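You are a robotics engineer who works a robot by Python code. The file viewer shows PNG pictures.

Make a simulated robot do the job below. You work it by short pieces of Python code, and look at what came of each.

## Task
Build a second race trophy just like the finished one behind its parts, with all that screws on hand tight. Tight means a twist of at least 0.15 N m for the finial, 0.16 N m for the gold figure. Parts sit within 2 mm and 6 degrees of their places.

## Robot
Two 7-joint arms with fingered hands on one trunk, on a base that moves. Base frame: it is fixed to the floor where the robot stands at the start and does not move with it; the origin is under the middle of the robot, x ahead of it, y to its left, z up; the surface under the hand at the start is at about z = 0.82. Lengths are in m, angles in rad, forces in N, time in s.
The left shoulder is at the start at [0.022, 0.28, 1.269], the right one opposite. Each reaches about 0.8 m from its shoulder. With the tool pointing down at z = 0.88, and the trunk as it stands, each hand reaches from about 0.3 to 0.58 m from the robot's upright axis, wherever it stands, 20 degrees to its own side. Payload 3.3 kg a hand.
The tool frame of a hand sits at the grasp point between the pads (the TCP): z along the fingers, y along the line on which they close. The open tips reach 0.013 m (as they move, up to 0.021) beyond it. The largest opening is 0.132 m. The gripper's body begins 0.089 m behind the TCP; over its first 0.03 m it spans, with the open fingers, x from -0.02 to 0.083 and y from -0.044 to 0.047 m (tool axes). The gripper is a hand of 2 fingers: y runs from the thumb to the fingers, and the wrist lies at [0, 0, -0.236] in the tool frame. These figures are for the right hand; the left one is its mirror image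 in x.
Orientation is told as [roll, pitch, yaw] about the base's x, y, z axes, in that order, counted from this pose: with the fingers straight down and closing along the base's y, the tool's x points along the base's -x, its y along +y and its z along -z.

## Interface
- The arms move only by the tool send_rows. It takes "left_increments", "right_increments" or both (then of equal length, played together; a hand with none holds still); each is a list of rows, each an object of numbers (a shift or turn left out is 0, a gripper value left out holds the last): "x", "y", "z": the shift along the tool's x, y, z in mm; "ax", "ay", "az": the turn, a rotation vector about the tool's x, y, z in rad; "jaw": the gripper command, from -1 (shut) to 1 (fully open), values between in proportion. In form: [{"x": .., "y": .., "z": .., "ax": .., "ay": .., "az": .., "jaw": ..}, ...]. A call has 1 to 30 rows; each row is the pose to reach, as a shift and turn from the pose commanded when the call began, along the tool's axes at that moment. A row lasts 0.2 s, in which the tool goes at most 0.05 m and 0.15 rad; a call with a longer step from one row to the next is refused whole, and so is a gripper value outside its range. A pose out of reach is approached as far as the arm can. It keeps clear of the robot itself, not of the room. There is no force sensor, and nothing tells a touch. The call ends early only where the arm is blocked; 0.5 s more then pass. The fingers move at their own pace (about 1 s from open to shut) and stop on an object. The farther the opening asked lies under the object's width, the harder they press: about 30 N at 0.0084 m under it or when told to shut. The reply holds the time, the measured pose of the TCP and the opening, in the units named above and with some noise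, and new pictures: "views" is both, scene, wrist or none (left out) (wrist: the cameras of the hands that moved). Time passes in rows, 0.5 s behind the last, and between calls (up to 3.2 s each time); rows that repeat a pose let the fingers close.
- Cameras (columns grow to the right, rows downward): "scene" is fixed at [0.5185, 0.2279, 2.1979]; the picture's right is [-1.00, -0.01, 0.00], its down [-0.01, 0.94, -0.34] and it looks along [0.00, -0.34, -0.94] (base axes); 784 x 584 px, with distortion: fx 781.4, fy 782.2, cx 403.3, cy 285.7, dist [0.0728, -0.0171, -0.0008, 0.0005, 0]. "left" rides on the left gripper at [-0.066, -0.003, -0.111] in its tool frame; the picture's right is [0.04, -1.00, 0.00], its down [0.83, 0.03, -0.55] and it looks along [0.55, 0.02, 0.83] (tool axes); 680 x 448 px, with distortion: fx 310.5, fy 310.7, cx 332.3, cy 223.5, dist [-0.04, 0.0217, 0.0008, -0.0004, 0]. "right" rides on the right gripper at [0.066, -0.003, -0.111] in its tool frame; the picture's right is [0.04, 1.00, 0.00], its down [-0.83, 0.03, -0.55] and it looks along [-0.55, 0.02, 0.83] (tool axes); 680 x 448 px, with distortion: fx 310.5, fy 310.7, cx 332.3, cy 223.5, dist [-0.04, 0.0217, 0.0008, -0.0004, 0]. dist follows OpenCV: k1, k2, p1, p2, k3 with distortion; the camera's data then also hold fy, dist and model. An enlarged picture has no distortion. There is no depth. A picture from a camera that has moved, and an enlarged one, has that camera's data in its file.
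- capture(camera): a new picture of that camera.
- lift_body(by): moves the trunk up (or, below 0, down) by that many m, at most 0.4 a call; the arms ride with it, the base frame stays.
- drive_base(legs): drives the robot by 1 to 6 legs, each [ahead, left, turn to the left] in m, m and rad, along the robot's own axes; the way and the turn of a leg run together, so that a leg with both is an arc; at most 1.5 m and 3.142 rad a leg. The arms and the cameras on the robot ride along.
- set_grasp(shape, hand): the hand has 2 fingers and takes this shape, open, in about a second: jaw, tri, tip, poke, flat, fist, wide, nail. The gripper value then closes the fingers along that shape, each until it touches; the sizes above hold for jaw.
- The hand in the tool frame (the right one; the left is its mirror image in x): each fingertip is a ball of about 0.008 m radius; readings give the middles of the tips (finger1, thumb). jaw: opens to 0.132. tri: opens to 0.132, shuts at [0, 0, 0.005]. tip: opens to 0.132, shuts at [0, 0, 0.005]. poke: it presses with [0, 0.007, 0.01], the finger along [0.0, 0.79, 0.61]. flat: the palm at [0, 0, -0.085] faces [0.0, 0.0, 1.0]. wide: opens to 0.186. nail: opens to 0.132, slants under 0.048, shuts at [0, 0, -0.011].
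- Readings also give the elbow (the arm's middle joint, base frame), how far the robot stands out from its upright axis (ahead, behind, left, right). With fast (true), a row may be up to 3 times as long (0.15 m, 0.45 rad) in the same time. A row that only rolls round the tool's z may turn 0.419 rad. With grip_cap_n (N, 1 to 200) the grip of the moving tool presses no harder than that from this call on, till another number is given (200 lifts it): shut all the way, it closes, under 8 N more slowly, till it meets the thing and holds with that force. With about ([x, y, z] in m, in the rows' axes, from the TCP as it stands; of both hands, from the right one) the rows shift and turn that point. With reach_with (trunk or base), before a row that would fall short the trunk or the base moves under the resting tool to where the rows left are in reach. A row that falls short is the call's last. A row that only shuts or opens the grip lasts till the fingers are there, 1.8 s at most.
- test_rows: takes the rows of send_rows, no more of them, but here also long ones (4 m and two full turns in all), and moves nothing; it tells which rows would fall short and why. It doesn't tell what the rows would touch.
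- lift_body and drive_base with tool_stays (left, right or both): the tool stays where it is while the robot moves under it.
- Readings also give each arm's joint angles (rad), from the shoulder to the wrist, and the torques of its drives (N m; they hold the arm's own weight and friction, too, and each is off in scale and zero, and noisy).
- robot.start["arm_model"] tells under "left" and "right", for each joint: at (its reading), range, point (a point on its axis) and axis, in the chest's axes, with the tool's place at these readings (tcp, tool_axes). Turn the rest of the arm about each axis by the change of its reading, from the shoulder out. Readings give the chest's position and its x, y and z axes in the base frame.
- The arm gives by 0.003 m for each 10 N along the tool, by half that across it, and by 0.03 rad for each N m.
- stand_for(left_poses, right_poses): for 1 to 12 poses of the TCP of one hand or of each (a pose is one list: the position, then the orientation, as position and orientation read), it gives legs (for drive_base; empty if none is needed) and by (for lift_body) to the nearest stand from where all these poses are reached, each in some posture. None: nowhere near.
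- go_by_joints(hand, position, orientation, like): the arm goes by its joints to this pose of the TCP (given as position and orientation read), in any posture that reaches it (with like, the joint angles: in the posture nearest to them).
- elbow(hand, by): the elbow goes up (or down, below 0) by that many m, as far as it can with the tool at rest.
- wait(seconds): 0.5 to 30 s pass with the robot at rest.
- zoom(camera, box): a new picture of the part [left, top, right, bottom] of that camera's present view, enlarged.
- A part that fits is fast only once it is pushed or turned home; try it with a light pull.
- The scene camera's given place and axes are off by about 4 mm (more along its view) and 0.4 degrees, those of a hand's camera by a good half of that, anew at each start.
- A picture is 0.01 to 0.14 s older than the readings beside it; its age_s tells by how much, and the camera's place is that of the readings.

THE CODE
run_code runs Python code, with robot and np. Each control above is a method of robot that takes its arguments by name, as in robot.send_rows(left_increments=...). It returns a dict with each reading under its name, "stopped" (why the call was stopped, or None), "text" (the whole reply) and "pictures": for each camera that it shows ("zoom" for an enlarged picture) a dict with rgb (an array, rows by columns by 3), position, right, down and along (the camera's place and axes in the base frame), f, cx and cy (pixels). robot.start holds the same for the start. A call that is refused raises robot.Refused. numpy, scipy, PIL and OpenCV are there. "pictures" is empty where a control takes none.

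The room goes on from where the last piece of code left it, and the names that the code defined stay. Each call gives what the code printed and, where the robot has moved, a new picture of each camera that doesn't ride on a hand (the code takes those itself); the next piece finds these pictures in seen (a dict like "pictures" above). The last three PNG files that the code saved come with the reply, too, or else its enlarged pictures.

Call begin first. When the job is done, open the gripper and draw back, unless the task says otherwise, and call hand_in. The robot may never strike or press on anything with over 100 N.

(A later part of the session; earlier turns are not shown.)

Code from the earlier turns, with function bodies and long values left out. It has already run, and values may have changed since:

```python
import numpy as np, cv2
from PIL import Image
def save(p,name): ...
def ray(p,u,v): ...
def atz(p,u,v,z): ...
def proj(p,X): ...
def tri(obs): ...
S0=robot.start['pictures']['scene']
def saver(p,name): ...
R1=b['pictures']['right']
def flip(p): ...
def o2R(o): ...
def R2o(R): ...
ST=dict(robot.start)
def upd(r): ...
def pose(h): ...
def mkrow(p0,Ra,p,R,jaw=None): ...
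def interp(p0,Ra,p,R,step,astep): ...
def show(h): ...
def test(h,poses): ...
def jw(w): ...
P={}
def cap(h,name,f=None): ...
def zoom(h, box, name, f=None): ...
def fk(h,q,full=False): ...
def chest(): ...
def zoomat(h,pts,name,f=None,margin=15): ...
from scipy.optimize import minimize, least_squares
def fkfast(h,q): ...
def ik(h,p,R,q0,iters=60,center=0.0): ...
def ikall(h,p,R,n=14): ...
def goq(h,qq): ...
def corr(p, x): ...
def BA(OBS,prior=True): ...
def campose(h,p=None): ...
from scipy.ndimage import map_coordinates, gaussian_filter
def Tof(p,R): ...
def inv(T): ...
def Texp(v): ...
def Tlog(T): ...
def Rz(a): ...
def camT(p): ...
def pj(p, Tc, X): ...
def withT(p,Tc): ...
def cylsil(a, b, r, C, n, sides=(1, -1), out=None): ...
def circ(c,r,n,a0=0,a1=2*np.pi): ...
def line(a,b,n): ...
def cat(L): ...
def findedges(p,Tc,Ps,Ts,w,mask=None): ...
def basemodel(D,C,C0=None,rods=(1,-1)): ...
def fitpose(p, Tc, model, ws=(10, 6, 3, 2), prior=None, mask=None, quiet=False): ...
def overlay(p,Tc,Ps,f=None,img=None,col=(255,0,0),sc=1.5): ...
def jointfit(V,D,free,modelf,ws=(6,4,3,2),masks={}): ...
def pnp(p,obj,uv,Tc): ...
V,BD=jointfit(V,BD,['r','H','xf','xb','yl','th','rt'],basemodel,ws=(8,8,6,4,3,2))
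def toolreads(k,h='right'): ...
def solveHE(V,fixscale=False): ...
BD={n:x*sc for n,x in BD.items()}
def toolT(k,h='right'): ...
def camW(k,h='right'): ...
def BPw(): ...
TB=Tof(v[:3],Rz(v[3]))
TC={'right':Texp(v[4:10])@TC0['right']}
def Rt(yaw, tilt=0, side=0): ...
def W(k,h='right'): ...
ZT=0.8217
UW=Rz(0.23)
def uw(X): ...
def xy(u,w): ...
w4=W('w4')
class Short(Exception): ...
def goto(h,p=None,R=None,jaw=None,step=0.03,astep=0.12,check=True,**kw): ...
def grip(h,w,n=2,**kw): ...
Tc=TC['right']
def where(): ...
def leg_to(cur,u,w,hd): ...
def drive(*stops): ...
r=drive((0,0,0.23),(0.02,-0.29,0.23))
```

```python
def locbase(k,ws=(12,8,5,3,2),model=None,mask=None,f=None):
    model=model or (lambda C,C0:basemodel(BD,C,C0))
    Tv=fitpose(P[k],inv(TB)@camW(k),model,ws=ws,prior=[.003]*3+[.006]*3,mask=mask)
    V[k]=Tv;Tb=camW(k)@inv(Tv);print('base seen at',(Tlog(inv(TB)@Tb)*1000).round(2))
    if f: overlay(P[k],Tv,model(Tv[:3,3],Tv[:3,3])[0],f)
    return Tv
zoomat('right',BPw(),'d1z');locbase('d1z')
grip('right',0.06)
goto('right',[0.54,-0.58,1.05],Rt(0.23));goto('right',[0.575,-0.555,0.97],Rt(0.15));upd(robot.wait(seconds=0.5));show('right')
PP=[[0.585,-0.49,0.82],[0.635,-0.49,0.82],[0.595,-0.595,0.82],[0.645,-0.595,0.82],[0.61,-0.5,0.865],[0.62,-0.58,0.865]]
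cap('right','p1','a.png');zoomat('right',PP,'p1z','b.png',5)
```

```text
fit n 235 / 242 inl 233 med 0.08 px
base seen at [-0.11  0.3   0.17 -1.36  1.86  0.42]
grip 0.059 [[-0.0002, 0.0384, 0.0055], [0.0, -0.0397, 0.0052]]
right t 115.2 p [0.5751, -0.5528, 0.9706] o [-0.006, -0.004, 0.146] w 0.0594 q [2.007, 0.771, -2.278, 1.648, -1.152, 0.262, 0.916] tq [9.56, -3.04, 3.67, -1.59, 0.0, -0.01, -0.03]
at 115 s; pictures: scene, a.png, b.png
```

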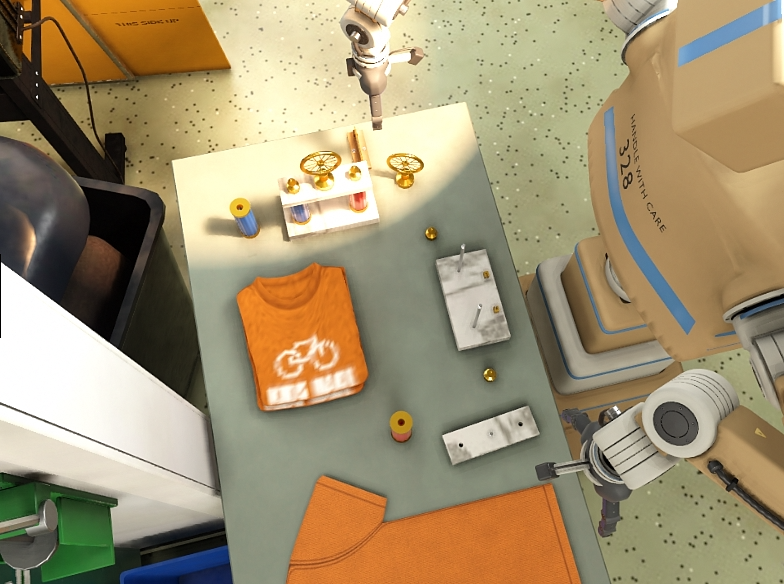

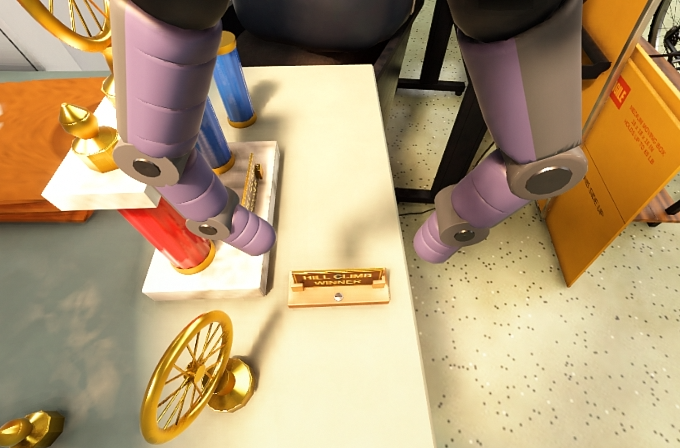

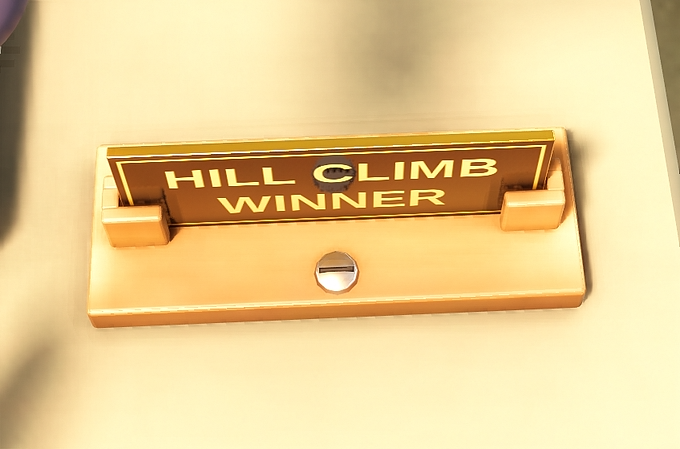

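```python
grip('right',0.03)
goto('right',[0.60,-0.56,0.97],Rt(0.9));upd(robot.wait(seconds=0.5));zoomat('right',PP,'p2z','a.png',5)
goto('right',[0.611,-0.555,0.94],Rt(0.15+np.pi/2));upd(robot.wait(seconds=0.5));show('right')
cap('right','p3','b.png');zoomat('right',PP,'p3z','c.png',5)
```

```text
grip 0.0294 [[-0.0008, 0.0217, 0.0042], [-0.0002, -0.0226, 0.005]]
right t 120.9 p [0.6095, -0.554, 0.9396] o [0.004, 0.0, 1.726] w 0.0298 q [1.838, 0.698, -2.215, 1.374, -1.138, 0.284, -0.813] tq [10.51, -1.56, 3.54, -1.63, 0.0, -0.02, -0.01]
at 121 s; pictures: scene, a.png, b.png, c.png
```

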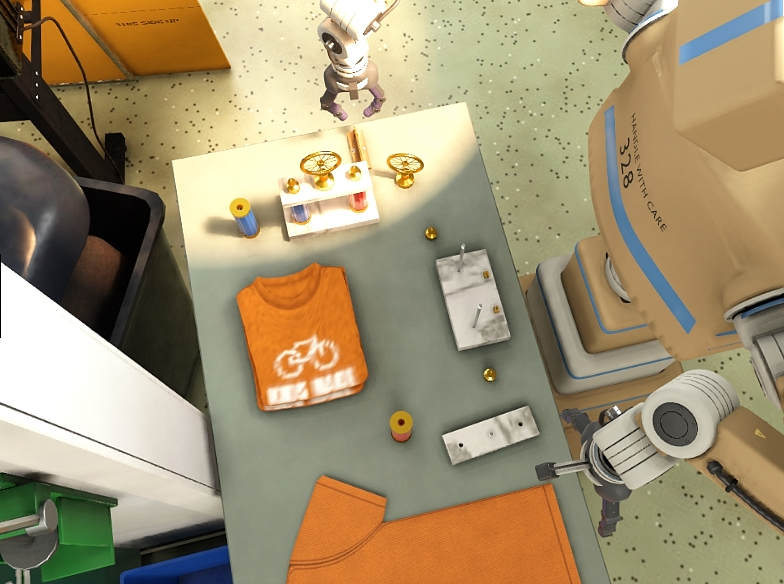

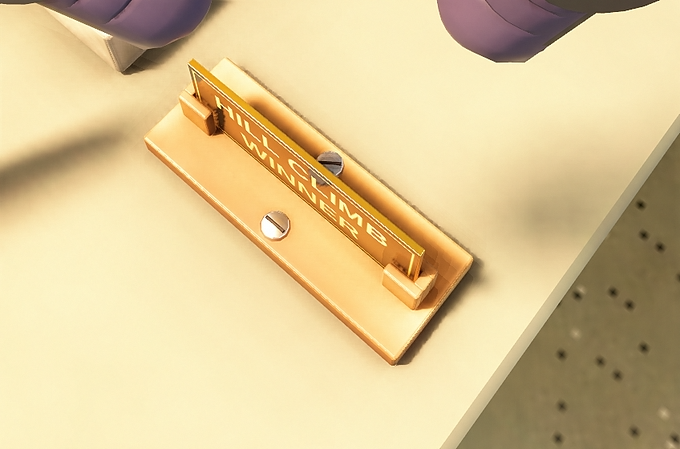

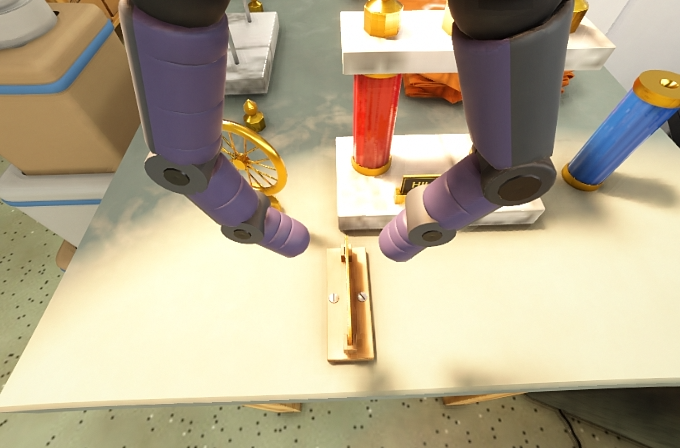

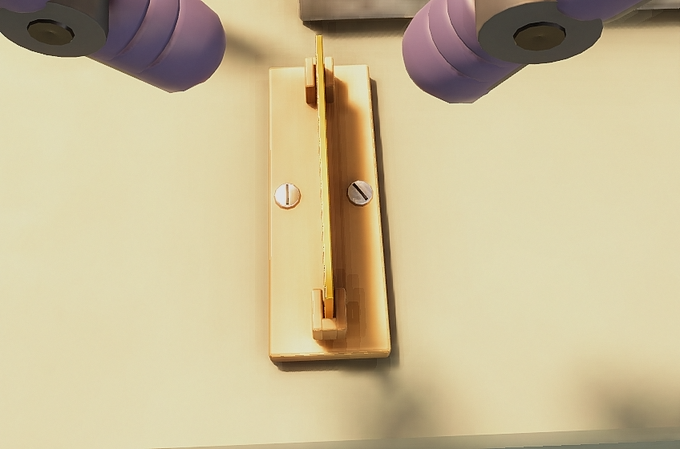

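```python
def T3(**kw):
    Xw,e=tri([(W(k),*uv) for k,uv in kw.items()]);return Xw,[float(x) for x in e]
FLt,e=T3(p1z=(106,157),p2z=(188,64),p3z=(316.5,36));print(FLt,e)
FRt,e=T3(p1z=(554,139),p2z=(421,256),p3z=(325,298));print(FRt,e)
BLt,e=T3(p1z=(106,147),p2z=(193,59),p3z=(322.5,36));print(BLt,e)
BRt,e=T3(p1z=(553,129),p2z=(425,250),p3z=(332,298));print(BRt,e)
print(T3(p1z=(337,270),p2z=(275,225),p3z=(287,195)))
print('len',np.linalg.norm(FLt-FRt),'thick',np.linalg.norm(FLt-BLt),np.linalg.norm(FRt-BRt),'yaw',np.arctan2(FRt[0]-FLt[0],FLt[1]-FRt[1]))
def atplane(p,u,v,X0,n):
    o,d=ray(p,u,v);return o+d*((X0-o)@n)/(d@n)
pyaw=np.arctan2(FRt[0]-FLt[0],FLt[1]-FRt[1]);pn=Rz(pyaw)[:,0]
for uv in((175,227),(500,213)): print(atplane(W('p1z'),*uv,FLt,pn))
for uv in((222,135),(380,268)): print(atplane(W('p2z'),*uv,FLt,pn))
print('holder top', T3(p1z=(88,312),p2z=(144,139),p3z=(269,67)),T3(p1z=(585,291),p2z=(393,362),p3z=(270,355)))
def rect(p,Tc,z,x0,x1,y0,y1,s=20000):
    # top view of the plane z (model frame): rows run along -x, columns along -y
    xs=np.arange(x1,x0,-1/s);ys=np.arange(y1,y0,-1/s);XX,YY=np.meshgrid(xs,ys,indexing='ij')
    uv=pj(p,Tc,np.c_[XX.ravel(),YY.ravel(),np.full(XX.size,z)]).astype(np.float32)
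    im=cv2.remap(p['rgb'],uv[:,0].reshape(XX.shape),uv[:,1].reshape(XX.shape),cv2.INTER_CUBIC)
    return im
def TV(**kw):
    Xw,e=tri([(withT(P[k],V[k]),*uv) for k,uv in kw.items()]);return Xw,[float(x) for x in e]
print(TV(s1z=(234,351),s3z=(286,175),s4z=(417,122),s5z=(393,306)))
print(TV(s1z=(432,357),s3z=(276,290),s4z=(230,141),s5z=(416,201)))
```

```text
[ 0.6001 -0.5068  0.8568] [0.38, 0.22, 0.17]
[ 0.6162 -0.577   0.858 ] [0.27, 0.23, 0.18]
[ 0.6018 -0.5063  0.8567] [0.44, 0.21, 0.25]
[ 0.6178 -0.5766  0.8582] [0.3, 0.12, 0.21]
(array([ 0.5987, -0.5443,  0.829 ]), [0.25, 0.12, 0.13])
len 0.072009140617499 thick 0.0017608441298276993 0.0016257572414627895 yaw 0.22628315208278982
[ 0.6018 -0.5143  0.8274]
[ 0.6147 -0.5703  0.8284]
[ 0.6017 -0.514   0.8231]
[ 0.6141 -0.5676  0.8251]
holder top (array([ 0.5838, -0.5041,  0.8278]), [0.42, 0.52, 0.18]) (array([ 0.6032, -0.5869,  0.8277]), [0.33, 0.55, 0.23])
(array([-0.0456,  0.0333,  0.0145]), [0.65, 0.61, 0.62, 0.68])
(array([-0.0457, -0.0339,  0.0136]), [0.56, 0.51, 0.27, 0.17])
at 121 s; pictures: none, as the robot has not moved
```

```python
rows=[]
for k in ('t13','t14','t11','u1'):
    im=rect(P[k],V[k],0.012,-0.054,-0.038,-0.045,0.045,s=14000).copy()
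    for y in (-0.04,-0.036,-0.03,0.03,0.036,0.04):
        c=int((0.045-y)*14000);im[:12,c]=(255,0,0);im[-12:,c]=(255,0,0)
    r_=int((-0.038+0.046)*14000);im[r_,::6]=(255,0,0)
    rows.append(im)
Image.fromarray(np.vstack(rows)).save('a.png')
for k in ('t13','t14','t11','u1'): print(V[k][:3,3],P[k]['f'])
```

```text
[-0.061   0.0099  0.3563] 977.9
[-0.101   0.0096  0.3166] 884.5
[-0.0217  0.0096  0.3586] 921.2
[-0.0516 -0.0006  0.334 ] 1090.6
at 121 s; pictures: a.png
```

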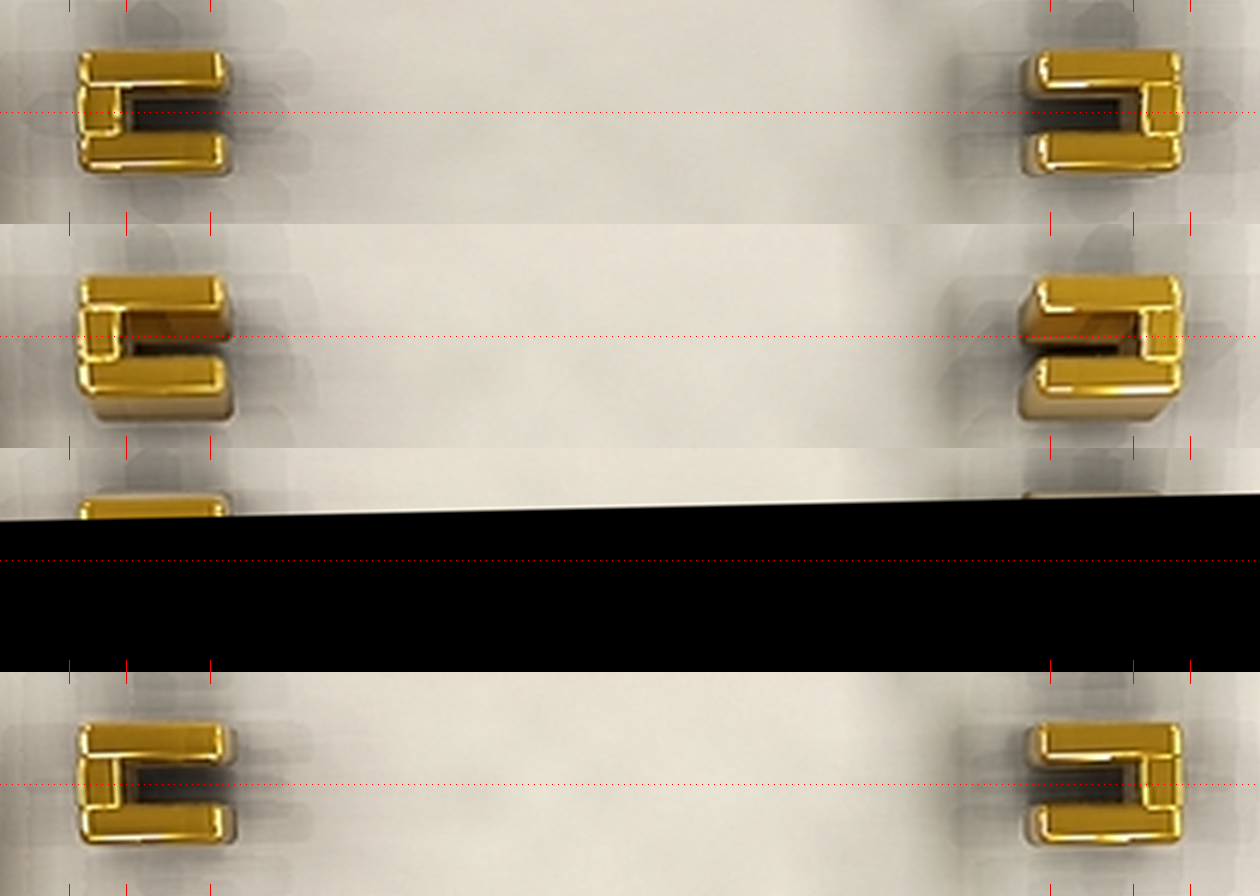

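```python
def toolnow(h='right',k='_t'):
    cap(h,k);return toolT(k,h)
def rel(h,Tnow,Tgt,step=0.01,astep=0.08,jaw=None,hold=0,**kw):
    Wp=interp(Tnow[:3,3],Tnow[:3,:3],Tgt[:3,3],Tgt[:3,:3],step,astep);Wp+=[Wp[-1]]*hold
    assert len(Wp)<=30
    return upd(robot.send_rows(**{h+'_increments':[mkrow(Tnow[:3,3],Tnow[:3,:3],a,B,jaw) for a,B in Wp]},**kw))
def fine(Tgt,h='right',tol=0.0007,n=3,step=0.01):
    for i in range(n):
        T=toolnow(h);e=Tgt[:3,3]-T[:3,3]
        if np.linalg.norm(e)<tol and np.linalg.norm(Tlog(inv(T)@Tgt)[3:])<0.004: break
        rel(h,T,Tgt,step,hold=1)
    T=toolnow(h);print('fine err mm',((T[:3,3]-Tgt[:3,3])*1000).round(2),(Tlog(inv(Tgt)@T)[3:]*1000).round(1));return T
PC=(FLt+FRt+BLt+BRt)/4;print(PC)
Rp=Rt(pyaw+np.pi/2)
grip('right',0.018)
fine(Tof([PC[0],PC[1],0.885],Rp))
zoom('right',[270,180,410,380],'p4z')
TP=Tof(PC,Rz(pyaw))
def platepts(n=20):
    t=0.0009;return np.vstack([line([s*t,-.036,0],[s*t,.036,0],n)[0] for s in(1,-1)]+[line([0,s*.036,0],[0,s*.036,-0.03],8)[0] for s in(1,-1)])
overlay(P['p4z'],inv(TP)@camW('p4z'),platepts(),'a.png')
fine(Tof([PC[0],PC[1],0.854],Rp))
zoom('right',[270,150,410,350],'p5z')
overlay(P['p5z'],inv(TP)@camW('p5z'),platepts(),'b.png');show('right')
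```

```text
[ 0.609  -0.5417  0.8574]
grip 0.0187 [[-0.0005, 0.0173, 0.0051], [0.0005, -0.0169, 0.0034]]
fine err mm [-0.65 -0.05 -0.7 ] [-1.2  1.2 -2.2]
fine err mm [-1.09  0.13 -1.05] [-2.1  1.2  6.7]
right t 128.1 p [0.6076, -0.5412, 0.8533] o [0.002, 0.001, 1.79] w 0.0188 q [1.581, 0.634, -2.143, 1.227, -1.026, 0.182, -0.908] tq [10.72, 0.29, 3.26, -1.61, 0.03, 0.06, -0.04]
at 128 s; pictures: scene, a.png, b.png
```

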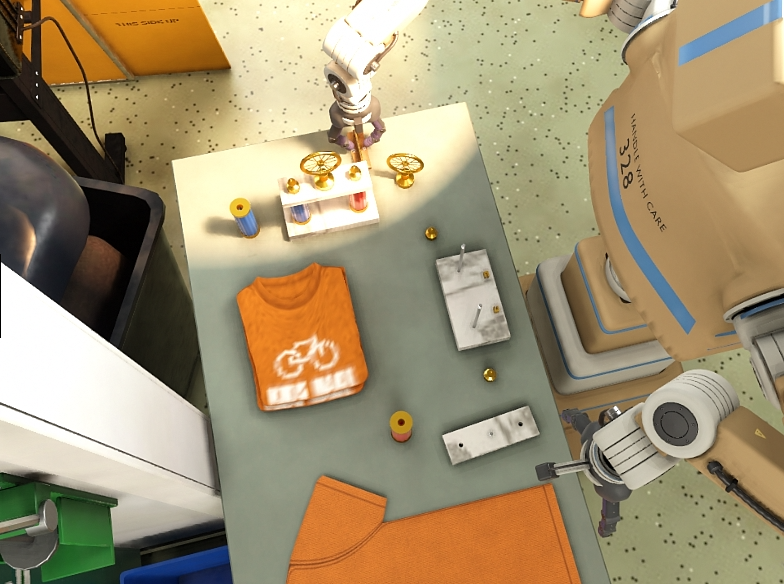

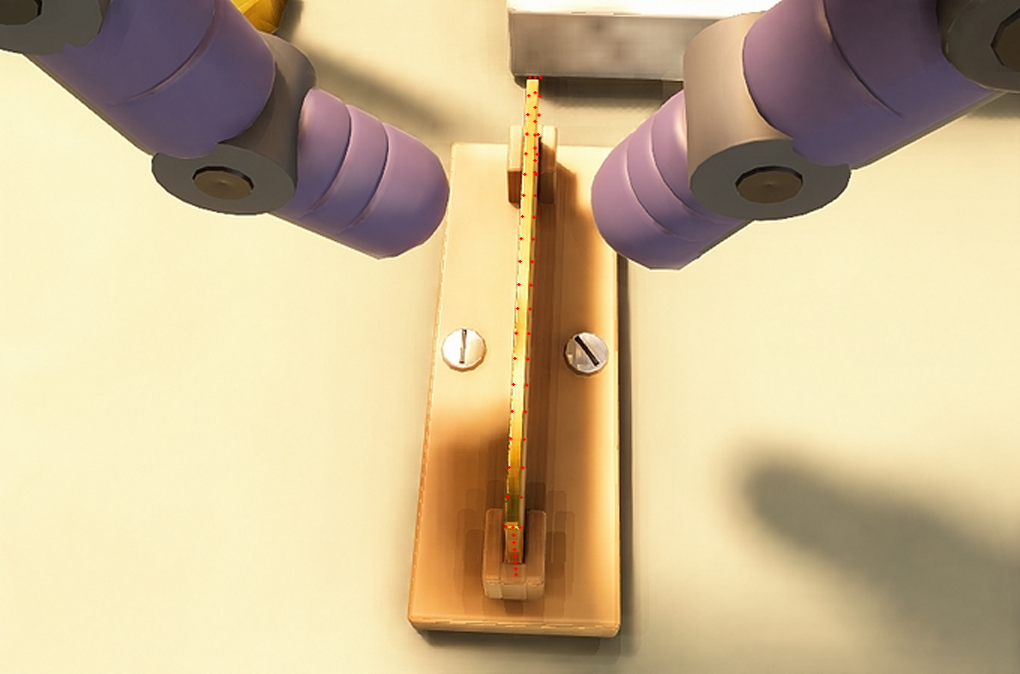

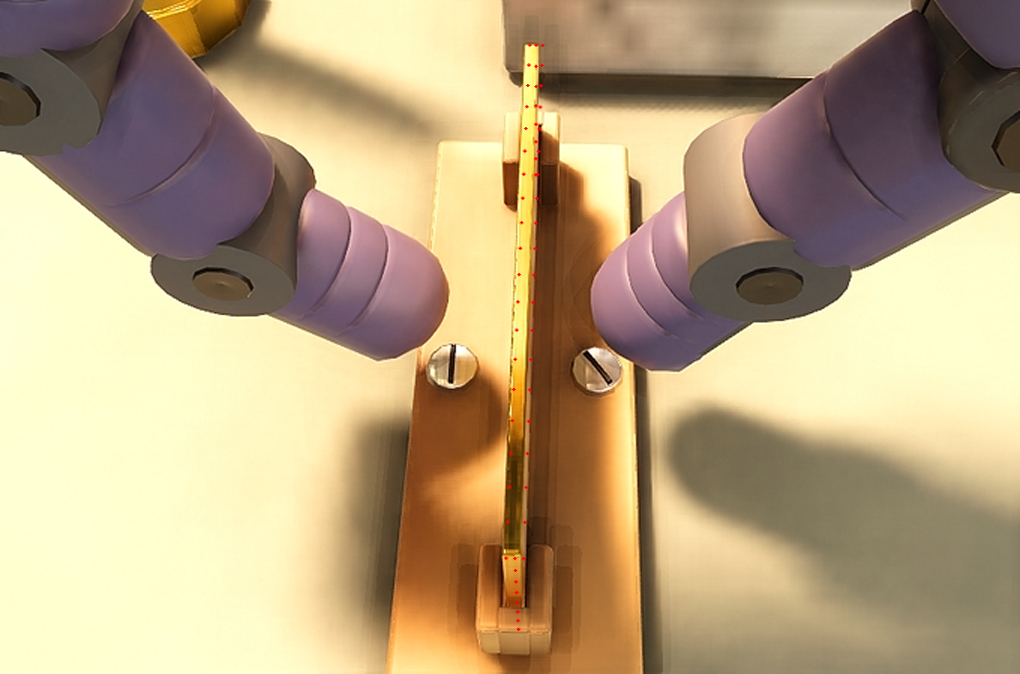

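```python
grip('right',0.0,n=3,grip_cap_n=14);show('right')
zoom('right',[270,150,410,350],'p6z','a.png')
T=toolnow();T2=T.copy();T2[2,3]+=0.02
rel('right',T,T2,step=0.004,hold=1);T=toolnow();T2[2,3]+=0.025;rel('right',T,T2,step=0.008,hold=1);show('right');print(ST['right_fingertips'])
zoom('right',[270,150,410,370],'p7z','b.png')
```

```text
grip 0.0 [[-0.0001, 0.0066, 0.0052], [0.0004, -0.007, 0.0038]]
right t 129.7 p [0.6078, -0.5412, 0.8537] o [0.004, 0.001, 1.79] w 0.0 q [1.583, 0.632, -2.143, 1.225, -1.028, 0.183, -0.908] tq [10.97, -0.5, 3.24, -1.67, 0.0, 0.01, -0.04]
right t 132.6 p [0.6092, -0.5418, 0.8981] o [0.002, 0.001, 1.79] w 0.0 q [1.73, 0.656, -2.203, 1.332, -1.068, 0.236, -0.855] tq [10.76, -1.79, 3.15, -1.82, -0.03, 0.06, -0.05]
[[-0.0001, 0.0066, 0.0052], [0.0013, -0.0055, 0.0036]]
at 133 s; pictures: scene, a.png, b.png
```

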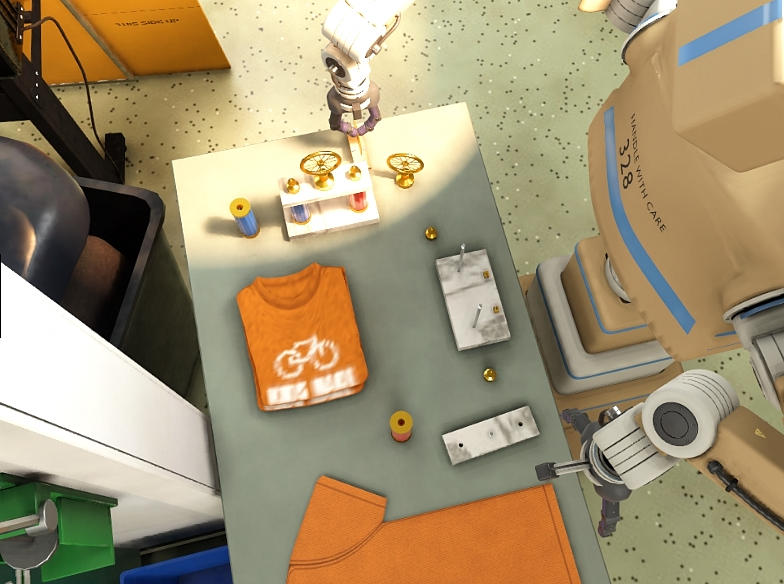

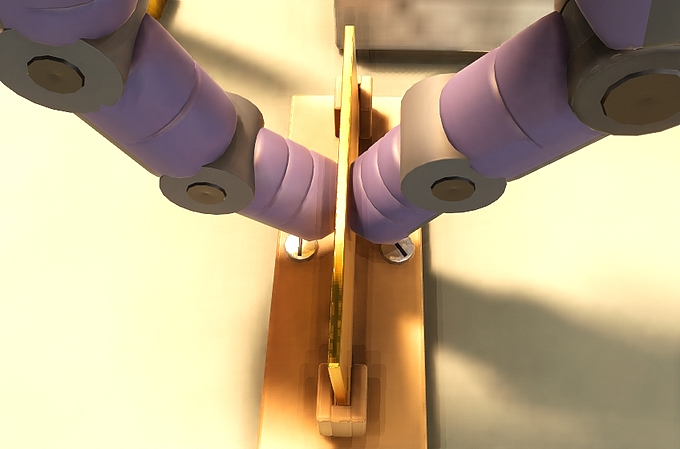

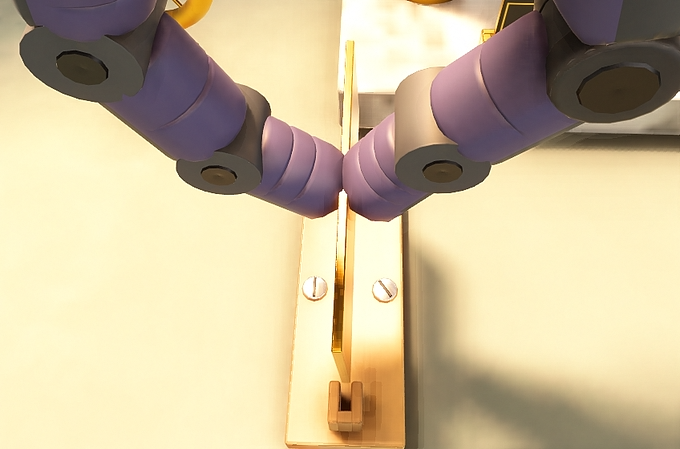

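```python
def toolray(k,u,v): return withT(P[k],TC['right'])
for k,pts in (('p5z',((531/1.5,44/1.5),(513/1.5,551/1.5))),('p6z',((349,27),(334,363))),('p7z',((350,41),(337,350),(345,383)))):
    for uv in pts:
        o,d=ray(withT(P[k],TC['right']),*uv);print(k,uv,[((o+d*(xx-o[0])/d[0])*1000).round(1) for xx in (0.036*np.sign(uv[1]-200),)])
zoom('right',[315,150,365,250],'p8a','a.png');zoom('right',[315,240,365,340],'p8b','b.png')
zoom('scene',[320,90,400,170],'p8s','c.png')
```

```text
p5z (354.0, 29.333333333333332) [array([-36. ,  -0.1,  -4.2])]
p5z (342.0, 367.3333333333333) [array([36. , -1.2, -5.5])]
p6z (349, 27) [array([-36. ,   0.9,  -4.8])]
p6z (334, 363) [array([36. ,  0. , -7.4])]
p7z (350, 41) [array([-36. ,   0.5,   0.7])]
p7z (337, 350) [array([36. , -0.1,  4.5])]
p7z (345, 383) [array([36. , -1.3, 29.4])]
at 133 s; pictures: a.png, b.png, c.png
```

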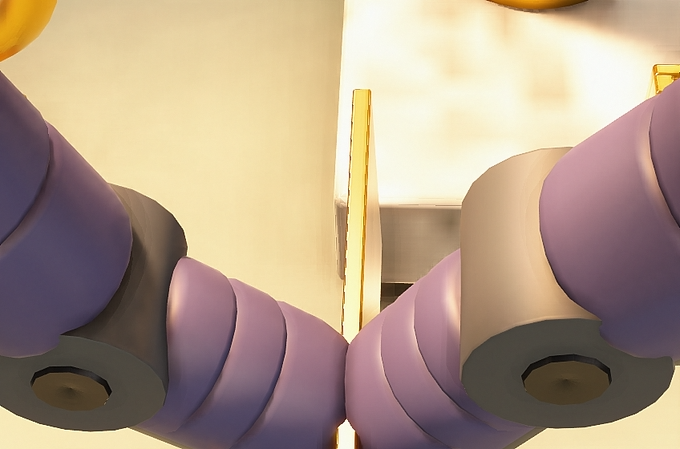

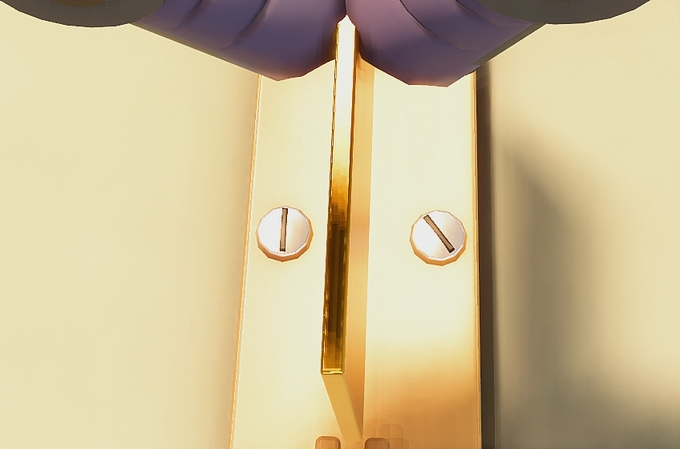

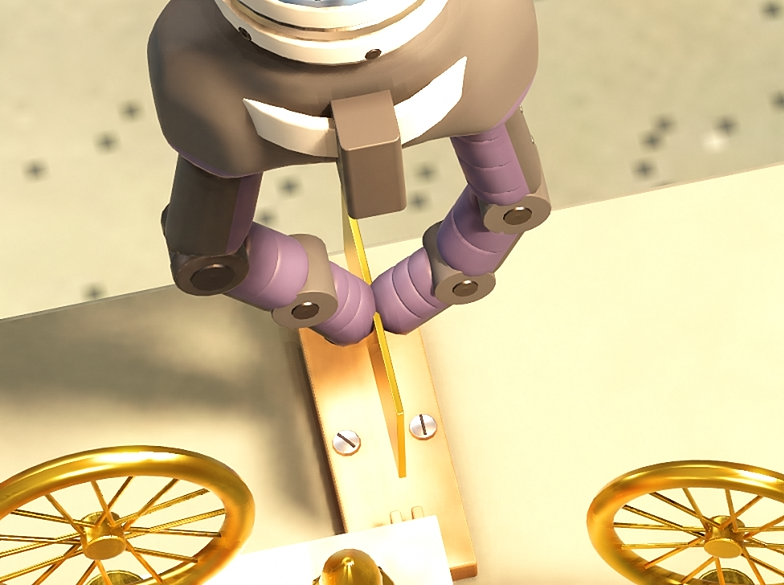

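```python
upd(robot.wait(seconds=6))
zoom('right',[315,150,365,250],'p9a','a.png');zoom('right',[315,240,365,345],'p9b','b.png');zoom('right',[315,240,365,340],'p9c')
def shift(a,b,box):
    l,t,r_,b_=box;A=cv2.cvtColor(P[a]['rgb'],cv2.COLOR_RGB2GRAY).astype(np.float32);B=cv2.cvtColor(P[b]['rgb'],cv2.COLOR_RGB2GRAY).astype(np.float32)
    m=cv2.matchTemplate(B[max(0,t-15):b_+15,l-15:r_+15],A[t:b_,l:r_],cv2.TM_CCOEFF_NORMED);_,mx,_,loc=cv2.minMaxLoc(m);return loc[0]-15,loc[1]-min(15,t),round(mx,3)
print(shift('p8a','p9a',(345,75,380,110)),shift('p8b','p9c',(315,355,352,390)),P['p9a']['f'])
show('right');print(ST['right_fingertips'])
```

```text
(0, 0, 0.996) (0, 0, 0.997) 1392.4
right t 138.6 p [0.6092, -0.5417, 0.8981] o [0.002, 0.001, 1.79] w 0.0 q [1.73, 0.656, -2.203, 1.332, -1.068, 0.236, -0.855] tq [10.51, -1.06, 3.38, -1.47, 0.02, -0.03, -0.03]
[[-0.0001, 0.0066, 0.0052], [0.0013, -0.0055, 0.0036]]
at 139 s; pictures: scene, a.png, b.png
```

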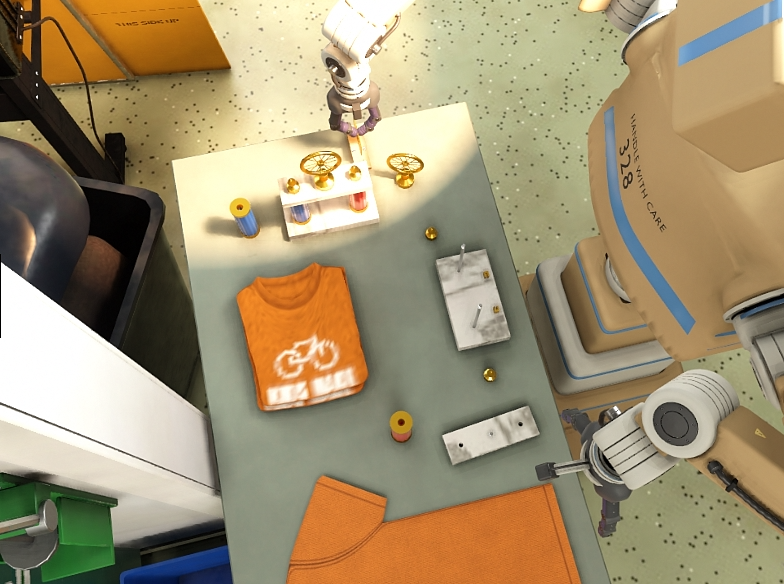

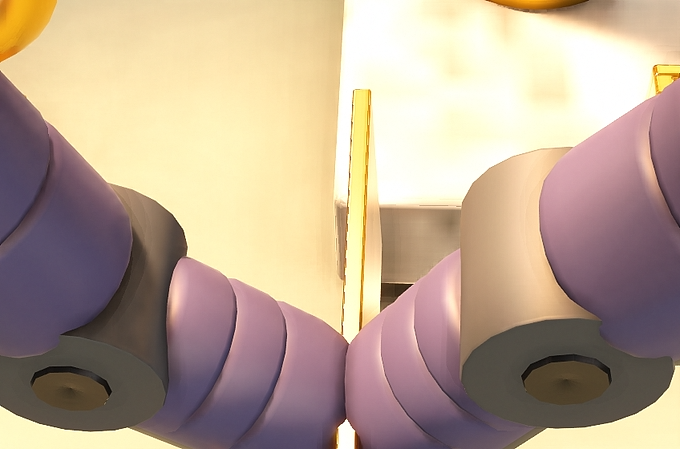

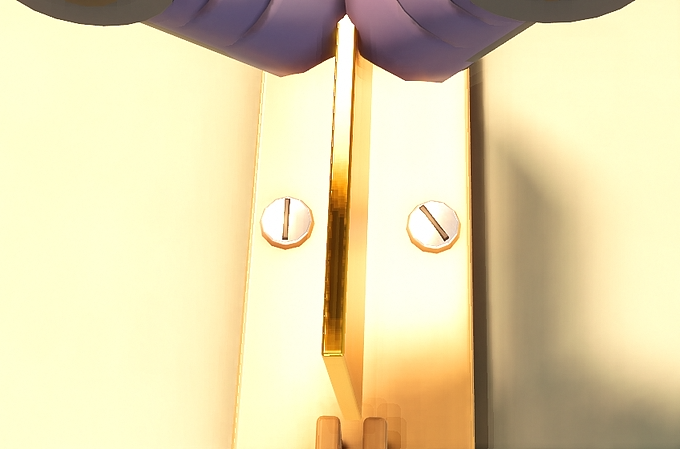

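```python
goto('right',[0.605,-0.555,0.96],Rp,step=0.01)
x,y=xy(0.37,-0.6);goto('right',[x,y,1.04],Rp,step=0.012);show('right')
zoom('right',[315,150,365,250],'p10a');zoom('right',[315,240,365,340],'p10c')
print(shift('p8a','p10a',(350,80,375,100)),shift('p8b','p10c',(318,360,348,380)))
drive((-0.05,-0.10,0.23))
zoom('right',[315,150,365,250],'p11a','a.png');zoom('right',[315,240,365,345],'p11b','b.png');cap('right','p11','c.png');show('right')
```

```text
right t 143.2 p [0.4966, -0.4982, 1.0398] o [-0.003, 0.001, 1.796] w 0.0 q [2.164, 0.791, -2.082, 2.072, -1.307, 0.309, -0.339] tq [8.18, -4.2, 3.8, -1.99, 0.0, 0.08, -0.07]
(15, 10, 0.293) (0, -1, 0.793)
robot -0.0268 -0.1085 0.239 uw [-0.0508 -0.0995] chest [-0.0225, -0.1084, 1.2732] out [0.401, 0.305, 0.554, 0.543]
right t 145.1 p [0.3821, -0.3322, 1.0383] o [0.001, -0.003, 1.793] w 0.0 q [2.162, 0.792, -2.084, 2.065, -1.307, 0.311, -0.347] tq [8.92, -4.43, 3.96, -1.58, 0.01, 0.16, -0.05]
at 145 s; pictures: scene, a.png, b.png, c.png
```

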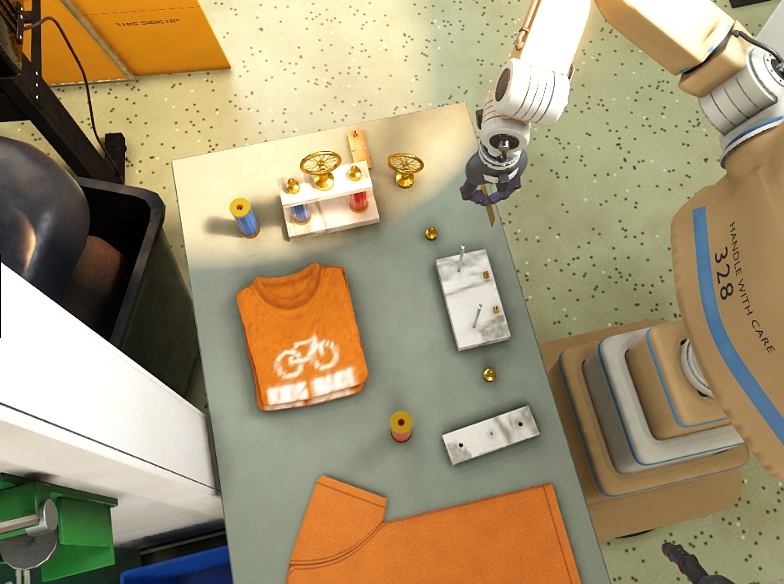

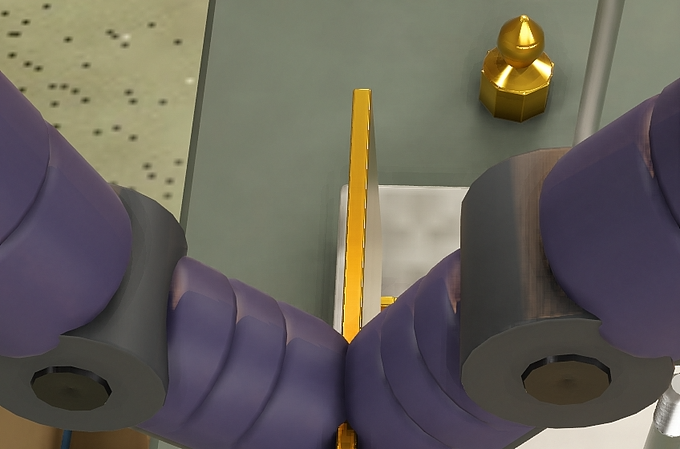

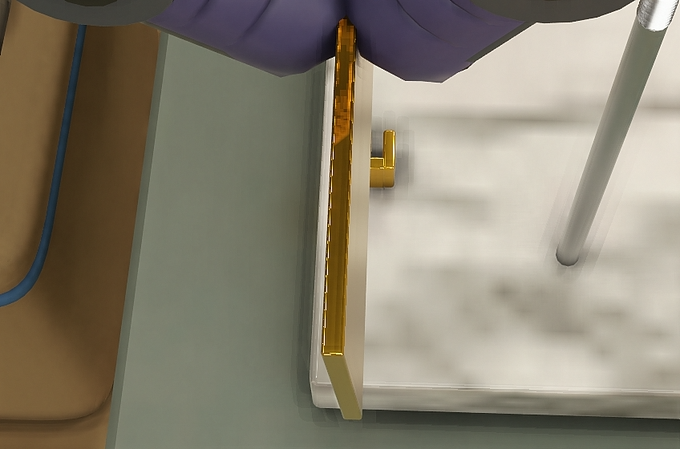

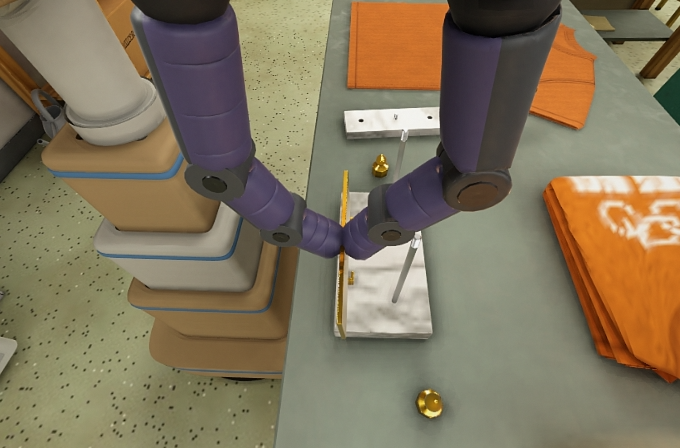

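```python
def up(k,box,f,sc=4,pts=None):
    l,t,r_,b_=box;im=cv2.resize(P[k]['rgb'][t:b_,l:r_],None,fx=sc,fy=sc,interpolation=cv2.INTER_CUBIC)
    if pts is not None:
        for u,v_ in pts: cv2.circle(im,(int(round(((u-l+.5)*sc-.5)*8)),int(round(((v_-t+.5)*sc-.5)*8))),10,(255,0,0),-1,cv2.LINE_AA,3)
    if f: Image.fromarray(im).save(f)
    return im
def fitobj(obs,T0,Hs=None):
    # obs: (picture key, camera pose in the wanted frame, object point, pixel)
    def res(v):
        T=T0@Texp(v[:6]);return np.concatenate([pj(P[k],Tc,(T@np.r_[x,1])[:3])[0]-uv for k,Tc,x,uv in obs])
    s=least_squares(res,np.zeros(6),x_scale=1e-3);print('res',s.fun.round(1),'sd',(np.sqrt(np.diag(np.linalg.inv(s.jac.T@s.jac)))*500).round(2));return T0@Texp(s.x)
t=0.0009;Hp=0.030;Tc=TC['right']
TPl0=Tof([0,0,0.002],np.array([[0,-1,0],[-1,0,0],[0,0,-1.]]))
obs=[('p11a',Tc,[-t,.036,0],(354,89)),('p11a',Tc,[t,.036,0],(371,89.5)),('p11b',Tc,[-t,-.036,0],(322,354)),('p11b',Tc,[t,-.036,0],(344,355)),('p11b',Tc,[-t,-.036,-Hp],(344,419)),('p11b',Tc,[t,-.036,-Hp],(362,419.5))]
TPl=fitobj(obs,TPl0);print(Tlog(inv(TPl0)@TPl)*1000,TPl)
def plateedges(n=25):
    c=lambda a,b,d:[a*t,b*.036,-d*Hp];E=[]
    for a in(1,-1):
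        for d in(0,1):E.append(line(c(a,-1,d),c(a,1,d),n*2)[0])
        for b_ in(1,-1):E.append(line(c(a,b_,0),c(a,b_,1),n//2)[0])
    return np.vstack(E)
def app(T,Xs): return np.atleast_2d(Xs)@T[:3,:3].T+T[:3,3]
A=up('p11a',(320,70,400,340),None,3,pj(P['p11a'],Tc,app(TPl,plateedges())));B=up('p11b',(305,160,385,430),None,3,pj(P['p11b'],Tc,app(TPl,plateedges())))
Image.fromarray(np.hstack([A,up('p11a',(320,70,400,340),None,3),B,up('p11b',(305,160,385,430),None,3)])).save('a.png')
```

```text
res [ 0.1  0.3 -0.1 -0.3  0.5  0.3 -0.5 -0.3  0.5  0.1 -0.5 -0. ] sd [0.02 0.04 0.09 1.39 1.6  0.7 ]
[ -0.204   -0.5335   0.3722  54.0985 -46.2992   6.4087] [[-0.0052 -0.9985  0.0542  0.0005]
 [-0.9989  0.0077  0.0461  0.0002]
 [-0.0464 -0.0539 -0.9975  0.0016]
 [ 0.      0.      0.      1.    ]]
at 145 s; pictures: a.png
```

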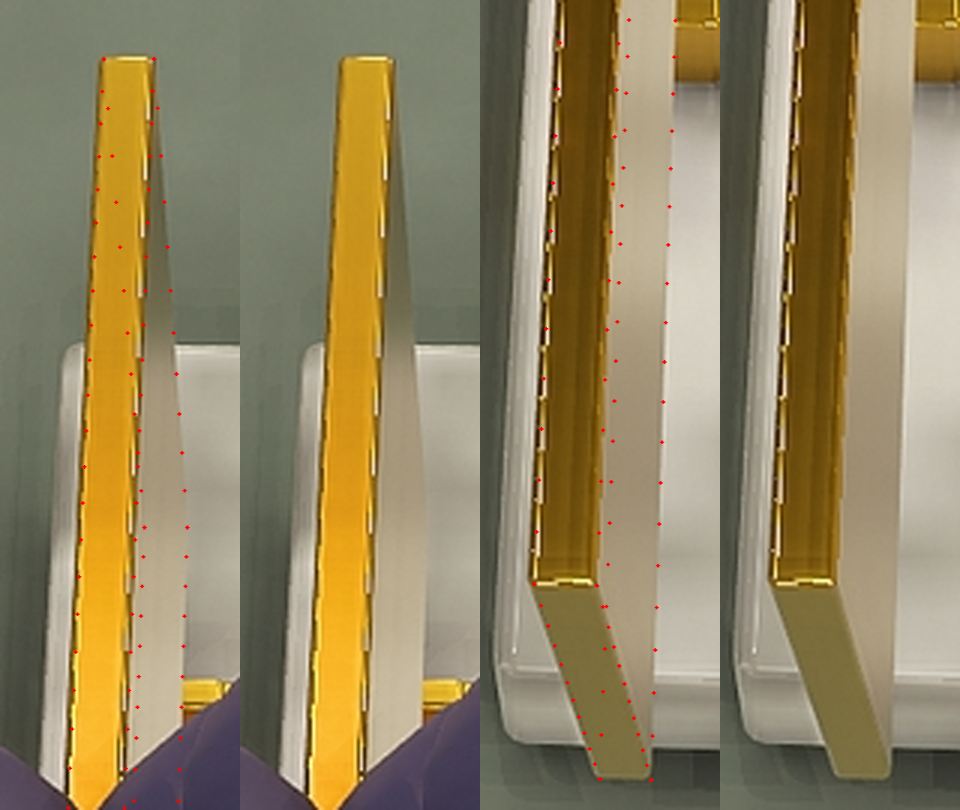

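```python
def plateT(gap,dx=0,dy=0): return TB@Tof([-0.0459+dx,-0.00015+dy,0.012+Hp+gap],np.eye(3))@inv(TPl)
G=plateT(0.11);goto('right',G[:3,3],G[:3,:3],step=0.012)
G=plateT(0.03);goto('right',G[:3,3],G[:3,:3],step=0.012)
fine(plateT(0.005),n=2,step=0.006);show('right')
cap('right','q1','a.png');zoom('right',[315,150,365,250],'q1a','b.png');zoom('right',[315,280,365,355],'q1b','c.png')
```

```text
fine err mm [-0.62 -1.8  -0.99] [ -4.3  -3.3 -10. ]
right t 150.8 p [0.3611, -0.2388, 0.8919] o [0.051, 0.051, 1.806] w 0.0 q [1.717, 0.38, -2.126, 1.822, -1.108, 0.04, -0.164] tq [9.92, 0.53, 3.63, -0.27, 0.01, -0.04, 0.0]
at 151 s; pictures: scene, a.png, b.png, c.png
```

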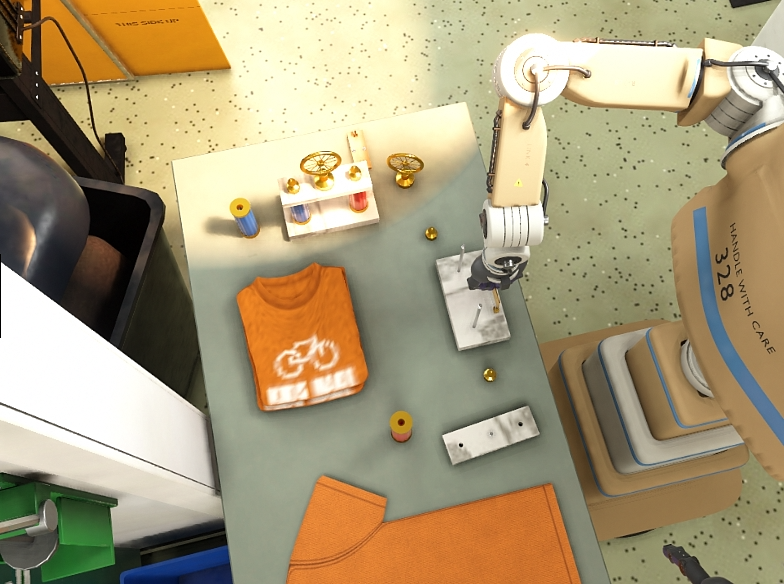

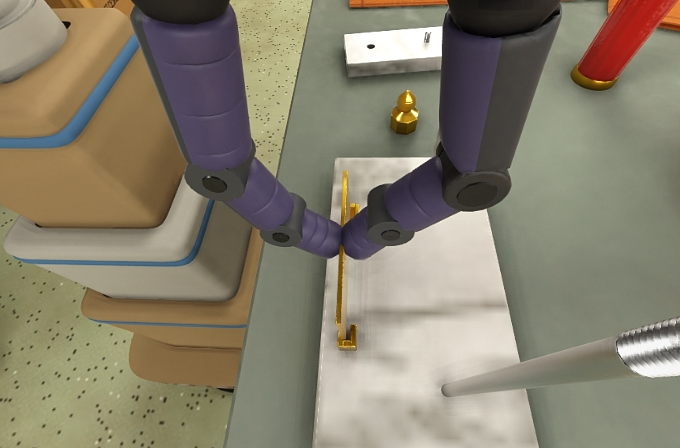

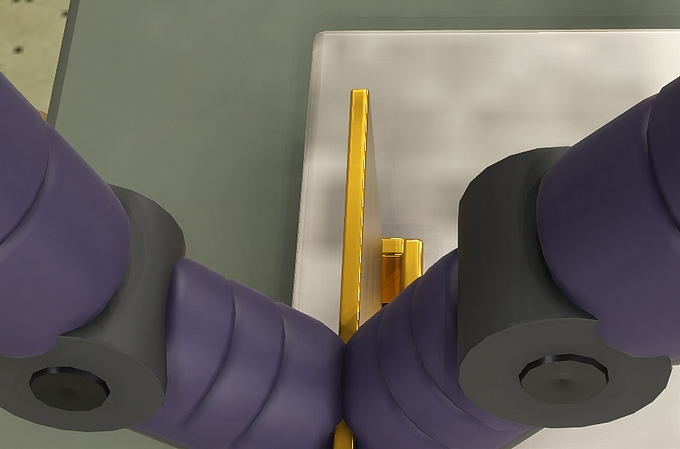

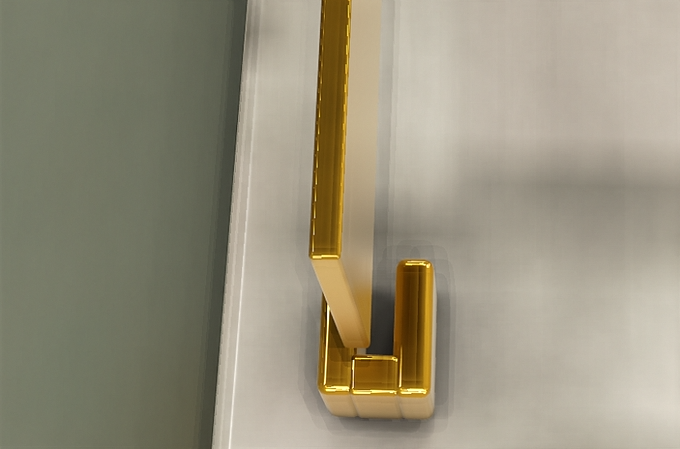

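```python
def fingermask(p):
    if '_fm' not in p:
        g=gaussian_filter(p['rgb'].astype(np.float32),(1,1,0));r_,g_,b_=g[...,0],g[...,1],g[...,2]
        m=((b_>g_*1.12)&(r_>g_*0.97)&(b_>25))|((g.max(2)<88)&(g.max(2)-g.min(2)<10))
        m=cv2.morphologyEx(m.astype(np.uint8),cv2.MORPH_OPEN,np.ones((7,7),np.uint8))
        p['_fm']=cv2.dilate(m,np.ones((13,13),np.uint8))>0
    return p['_fm']
def hullmask(p,Tc,Xs,grow=7):
    m=np.zeros(p['rgb'].shape[:2],np.uint8);cv2.fillConvexPoly(m,cv2.convexHull(np.clip(pj(p,Tc,Xs),-3000,3000).astype(np.int32)),1)
    return cv2.dilate(m,np.ones((grow,grow),np.uint8))>0
def asmask(M):
    H,W_=M.shape
    return lambda uv:~M[np.clip(uv[:,1].round().astype(int),0,H-1),np.clip(uv[:,0].round().astype(int),0,W_-1)]
def fitmulti(keys,Tc,model,masks,ws=(10,6,3,2),prior=(.002,)*3+(.006,)*3,quiet=False):
    T0=Tc.copy()
    for w in ws:
        C0=Tc[:3,3].copy();Ps,Ts=model(C0,C0);front=((Ps-C0)@Tc[:3,2])>0.01;Ps,Ts=Ps[front],Ts[front];D=[]
        for k in keys:
            ww=max(2,round(w*min(1,P[k]['f']/900)));E,n,ok=findedges(P[k],Tc,Ps,Ts,ww,asmask(masks[k]) if masks.get(k) is not None else None);D.append((k,Ps[ok],E[ok],n[ok]))
        def res(v):
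            T=Texp(v)@Tc;return np.concatenate([((pj(P[k],T,X_)-E)*n).sum(1) for k,X_,E,n in D if len(E)]+[Tlog(T@inv(T0))/np.array(prior)*0.4])
        s=least_squares(res,np.zeros(6),loss='cauchy',f_scale=max(0.4,w/5),x_scale=[1e-3]*3+[5e-3]*3);Tc=Texp(s.x)@Tc
    r=s.fun[:-6]
    if not quiet: print('fit n',[len(d[1]) for d in D],'inl',(abs(r)<1).sum(),'med %.2f px'%np.median(abs(r)))
    return Tc
def boxsil(lo,hi,C,rb,dens=0.0015,trim=0.001):
    # silhouette edges of a rounded box
    lo=np.array(lo,float)+rb;hi=np.array(hi,float)-rb;L=[]
    for a in range(3):
        b,c=[i for i in range(3) if i!=a]
        for sb in(-1,1):
            for sc_ in(-1,1):
                pb=hi[b] if sb>0 else lo[b];pc=hi[c] if sc_>0 else lo[c]
                vb=sb*(C[b]-pb)>rb;vc=sc_*(C[c]-pc)>rb
                if vb==vc: continue
                A=np.zeros(3);A[b]=pb;A[c]=pc;B=A.copy();tr=min(trim,(hi[a]-lo[a])*0.25);A[a]=lo[a]+tr;B[a]=hi[a]-tr;o=np.zeros(3);o[b]=sb;o[c]=sc_
                L.append(cylsil(A,B,rb,C,max(4,int((B[a]-A[a])/dens)),out=o))
    return cat(L)
CL=dict(x=-0.0459,hw=0.0043,y0=0.0289,y1=0.0394,h=0.012)
def clipmodel(C):
    return cat([boxsil([CL['x']-CL['hw'],min(s*CL['y0'],s*CL['y1']),0],[CL['x']+CL['hw'],max(s*CL['y0'],s*CL['y1']),CL['h']],C,0.0006,0.0008) for s in(1,-1)])
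def base2(C,C0): return cat([basemodel(BD,C),clipmodel(C)])
PT=0.001
def platemodel(C,C0): return boxsil([-PT,-.036,-Hp],[PT,.036,0],C,0.0002,0.001,0.0003)
PBOX=np.array([[a*PT,b*.036,-c*Hp] for a in(1,-1) for b in(1,-1) for c in(0,1)])
def measplate(n,shots=True):
    global TPl
    ks=[n,n+'a',n+'b',n+'c']
    if shots:
        cap('right',n);zoom('right',[315,150,365,250],n+'a');zoom('right',[315,280,365,355],n+'b');zoom('right',[300,300,620,447],n+'c')
    ks=[k for k in ks if k in P]
    Tp=fitmulti(ks[1:3],inv(TPl)@TC['right'],platemodel,{k:fingermask(P[k]) for k in ks},ws=(6,4,3,2),prior=(.0005,)*3+(.01,)*3);TPl=TC['right']@inv(Tp)
    Tb=fitmulti(ks,inv(TB)@camW(n),base2,{k:fingermask(P[k])|hullmask(P[k],Tp,PBOX) for k in ks},ws=(14,10,6,3,2))
    Tpb=Tb@inv(Tp);c=app(Tpb,[[0,.036,-Hp],[0,-.036,-Hp]])-np.array([[CL['x'],.036-.00015,.012],[CL['x'],-.036-.00015,.012]])
    print('far corner',(c[0]*1000).round(2),'near corner',(c[1]*1000).round(2),'rot',(Tlog(Tpb)[3:]*1000).round(1),'inhand',(Tlog(inv(TPl0)@TPl)*1000).round(2),'base shift',(Tlog(inv(TB)@camW(n)@inv(Tb))*1000).round(1))
    ims=[]
    for k in ks[1:3]:
        im=overlay(P[k],Tb,base2(Tb[:3,3],0)[0]);im=overlay(P[k],Tp,platemodel(Tp[:3,3],0)[0],img=im,col=(0,0,255));ims.append(im[:,330:750])
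    Image.fromarray(np.hstack(ims)).save('a.png')
    return Tpb,Tb
Tpb,Tb=measplate('q1',False)
```

```text
fit n [65, 64] inl 129 med 0.09 px
fit n [127, 29, 38] inl 186 med 0.21 px
far corner [-1.67 -0.42  4.37] near corner [-1.14 -0.41  3.98] rot [ 5.4 -2.2  7.4] inhand [ -0.56  -0.63   0.59  55.1  -54.45   4.97] base shift [ 0.2 -1.1  0.1 -0.7 -1.1  0.9]
at 151 s; pictures: a.png
```

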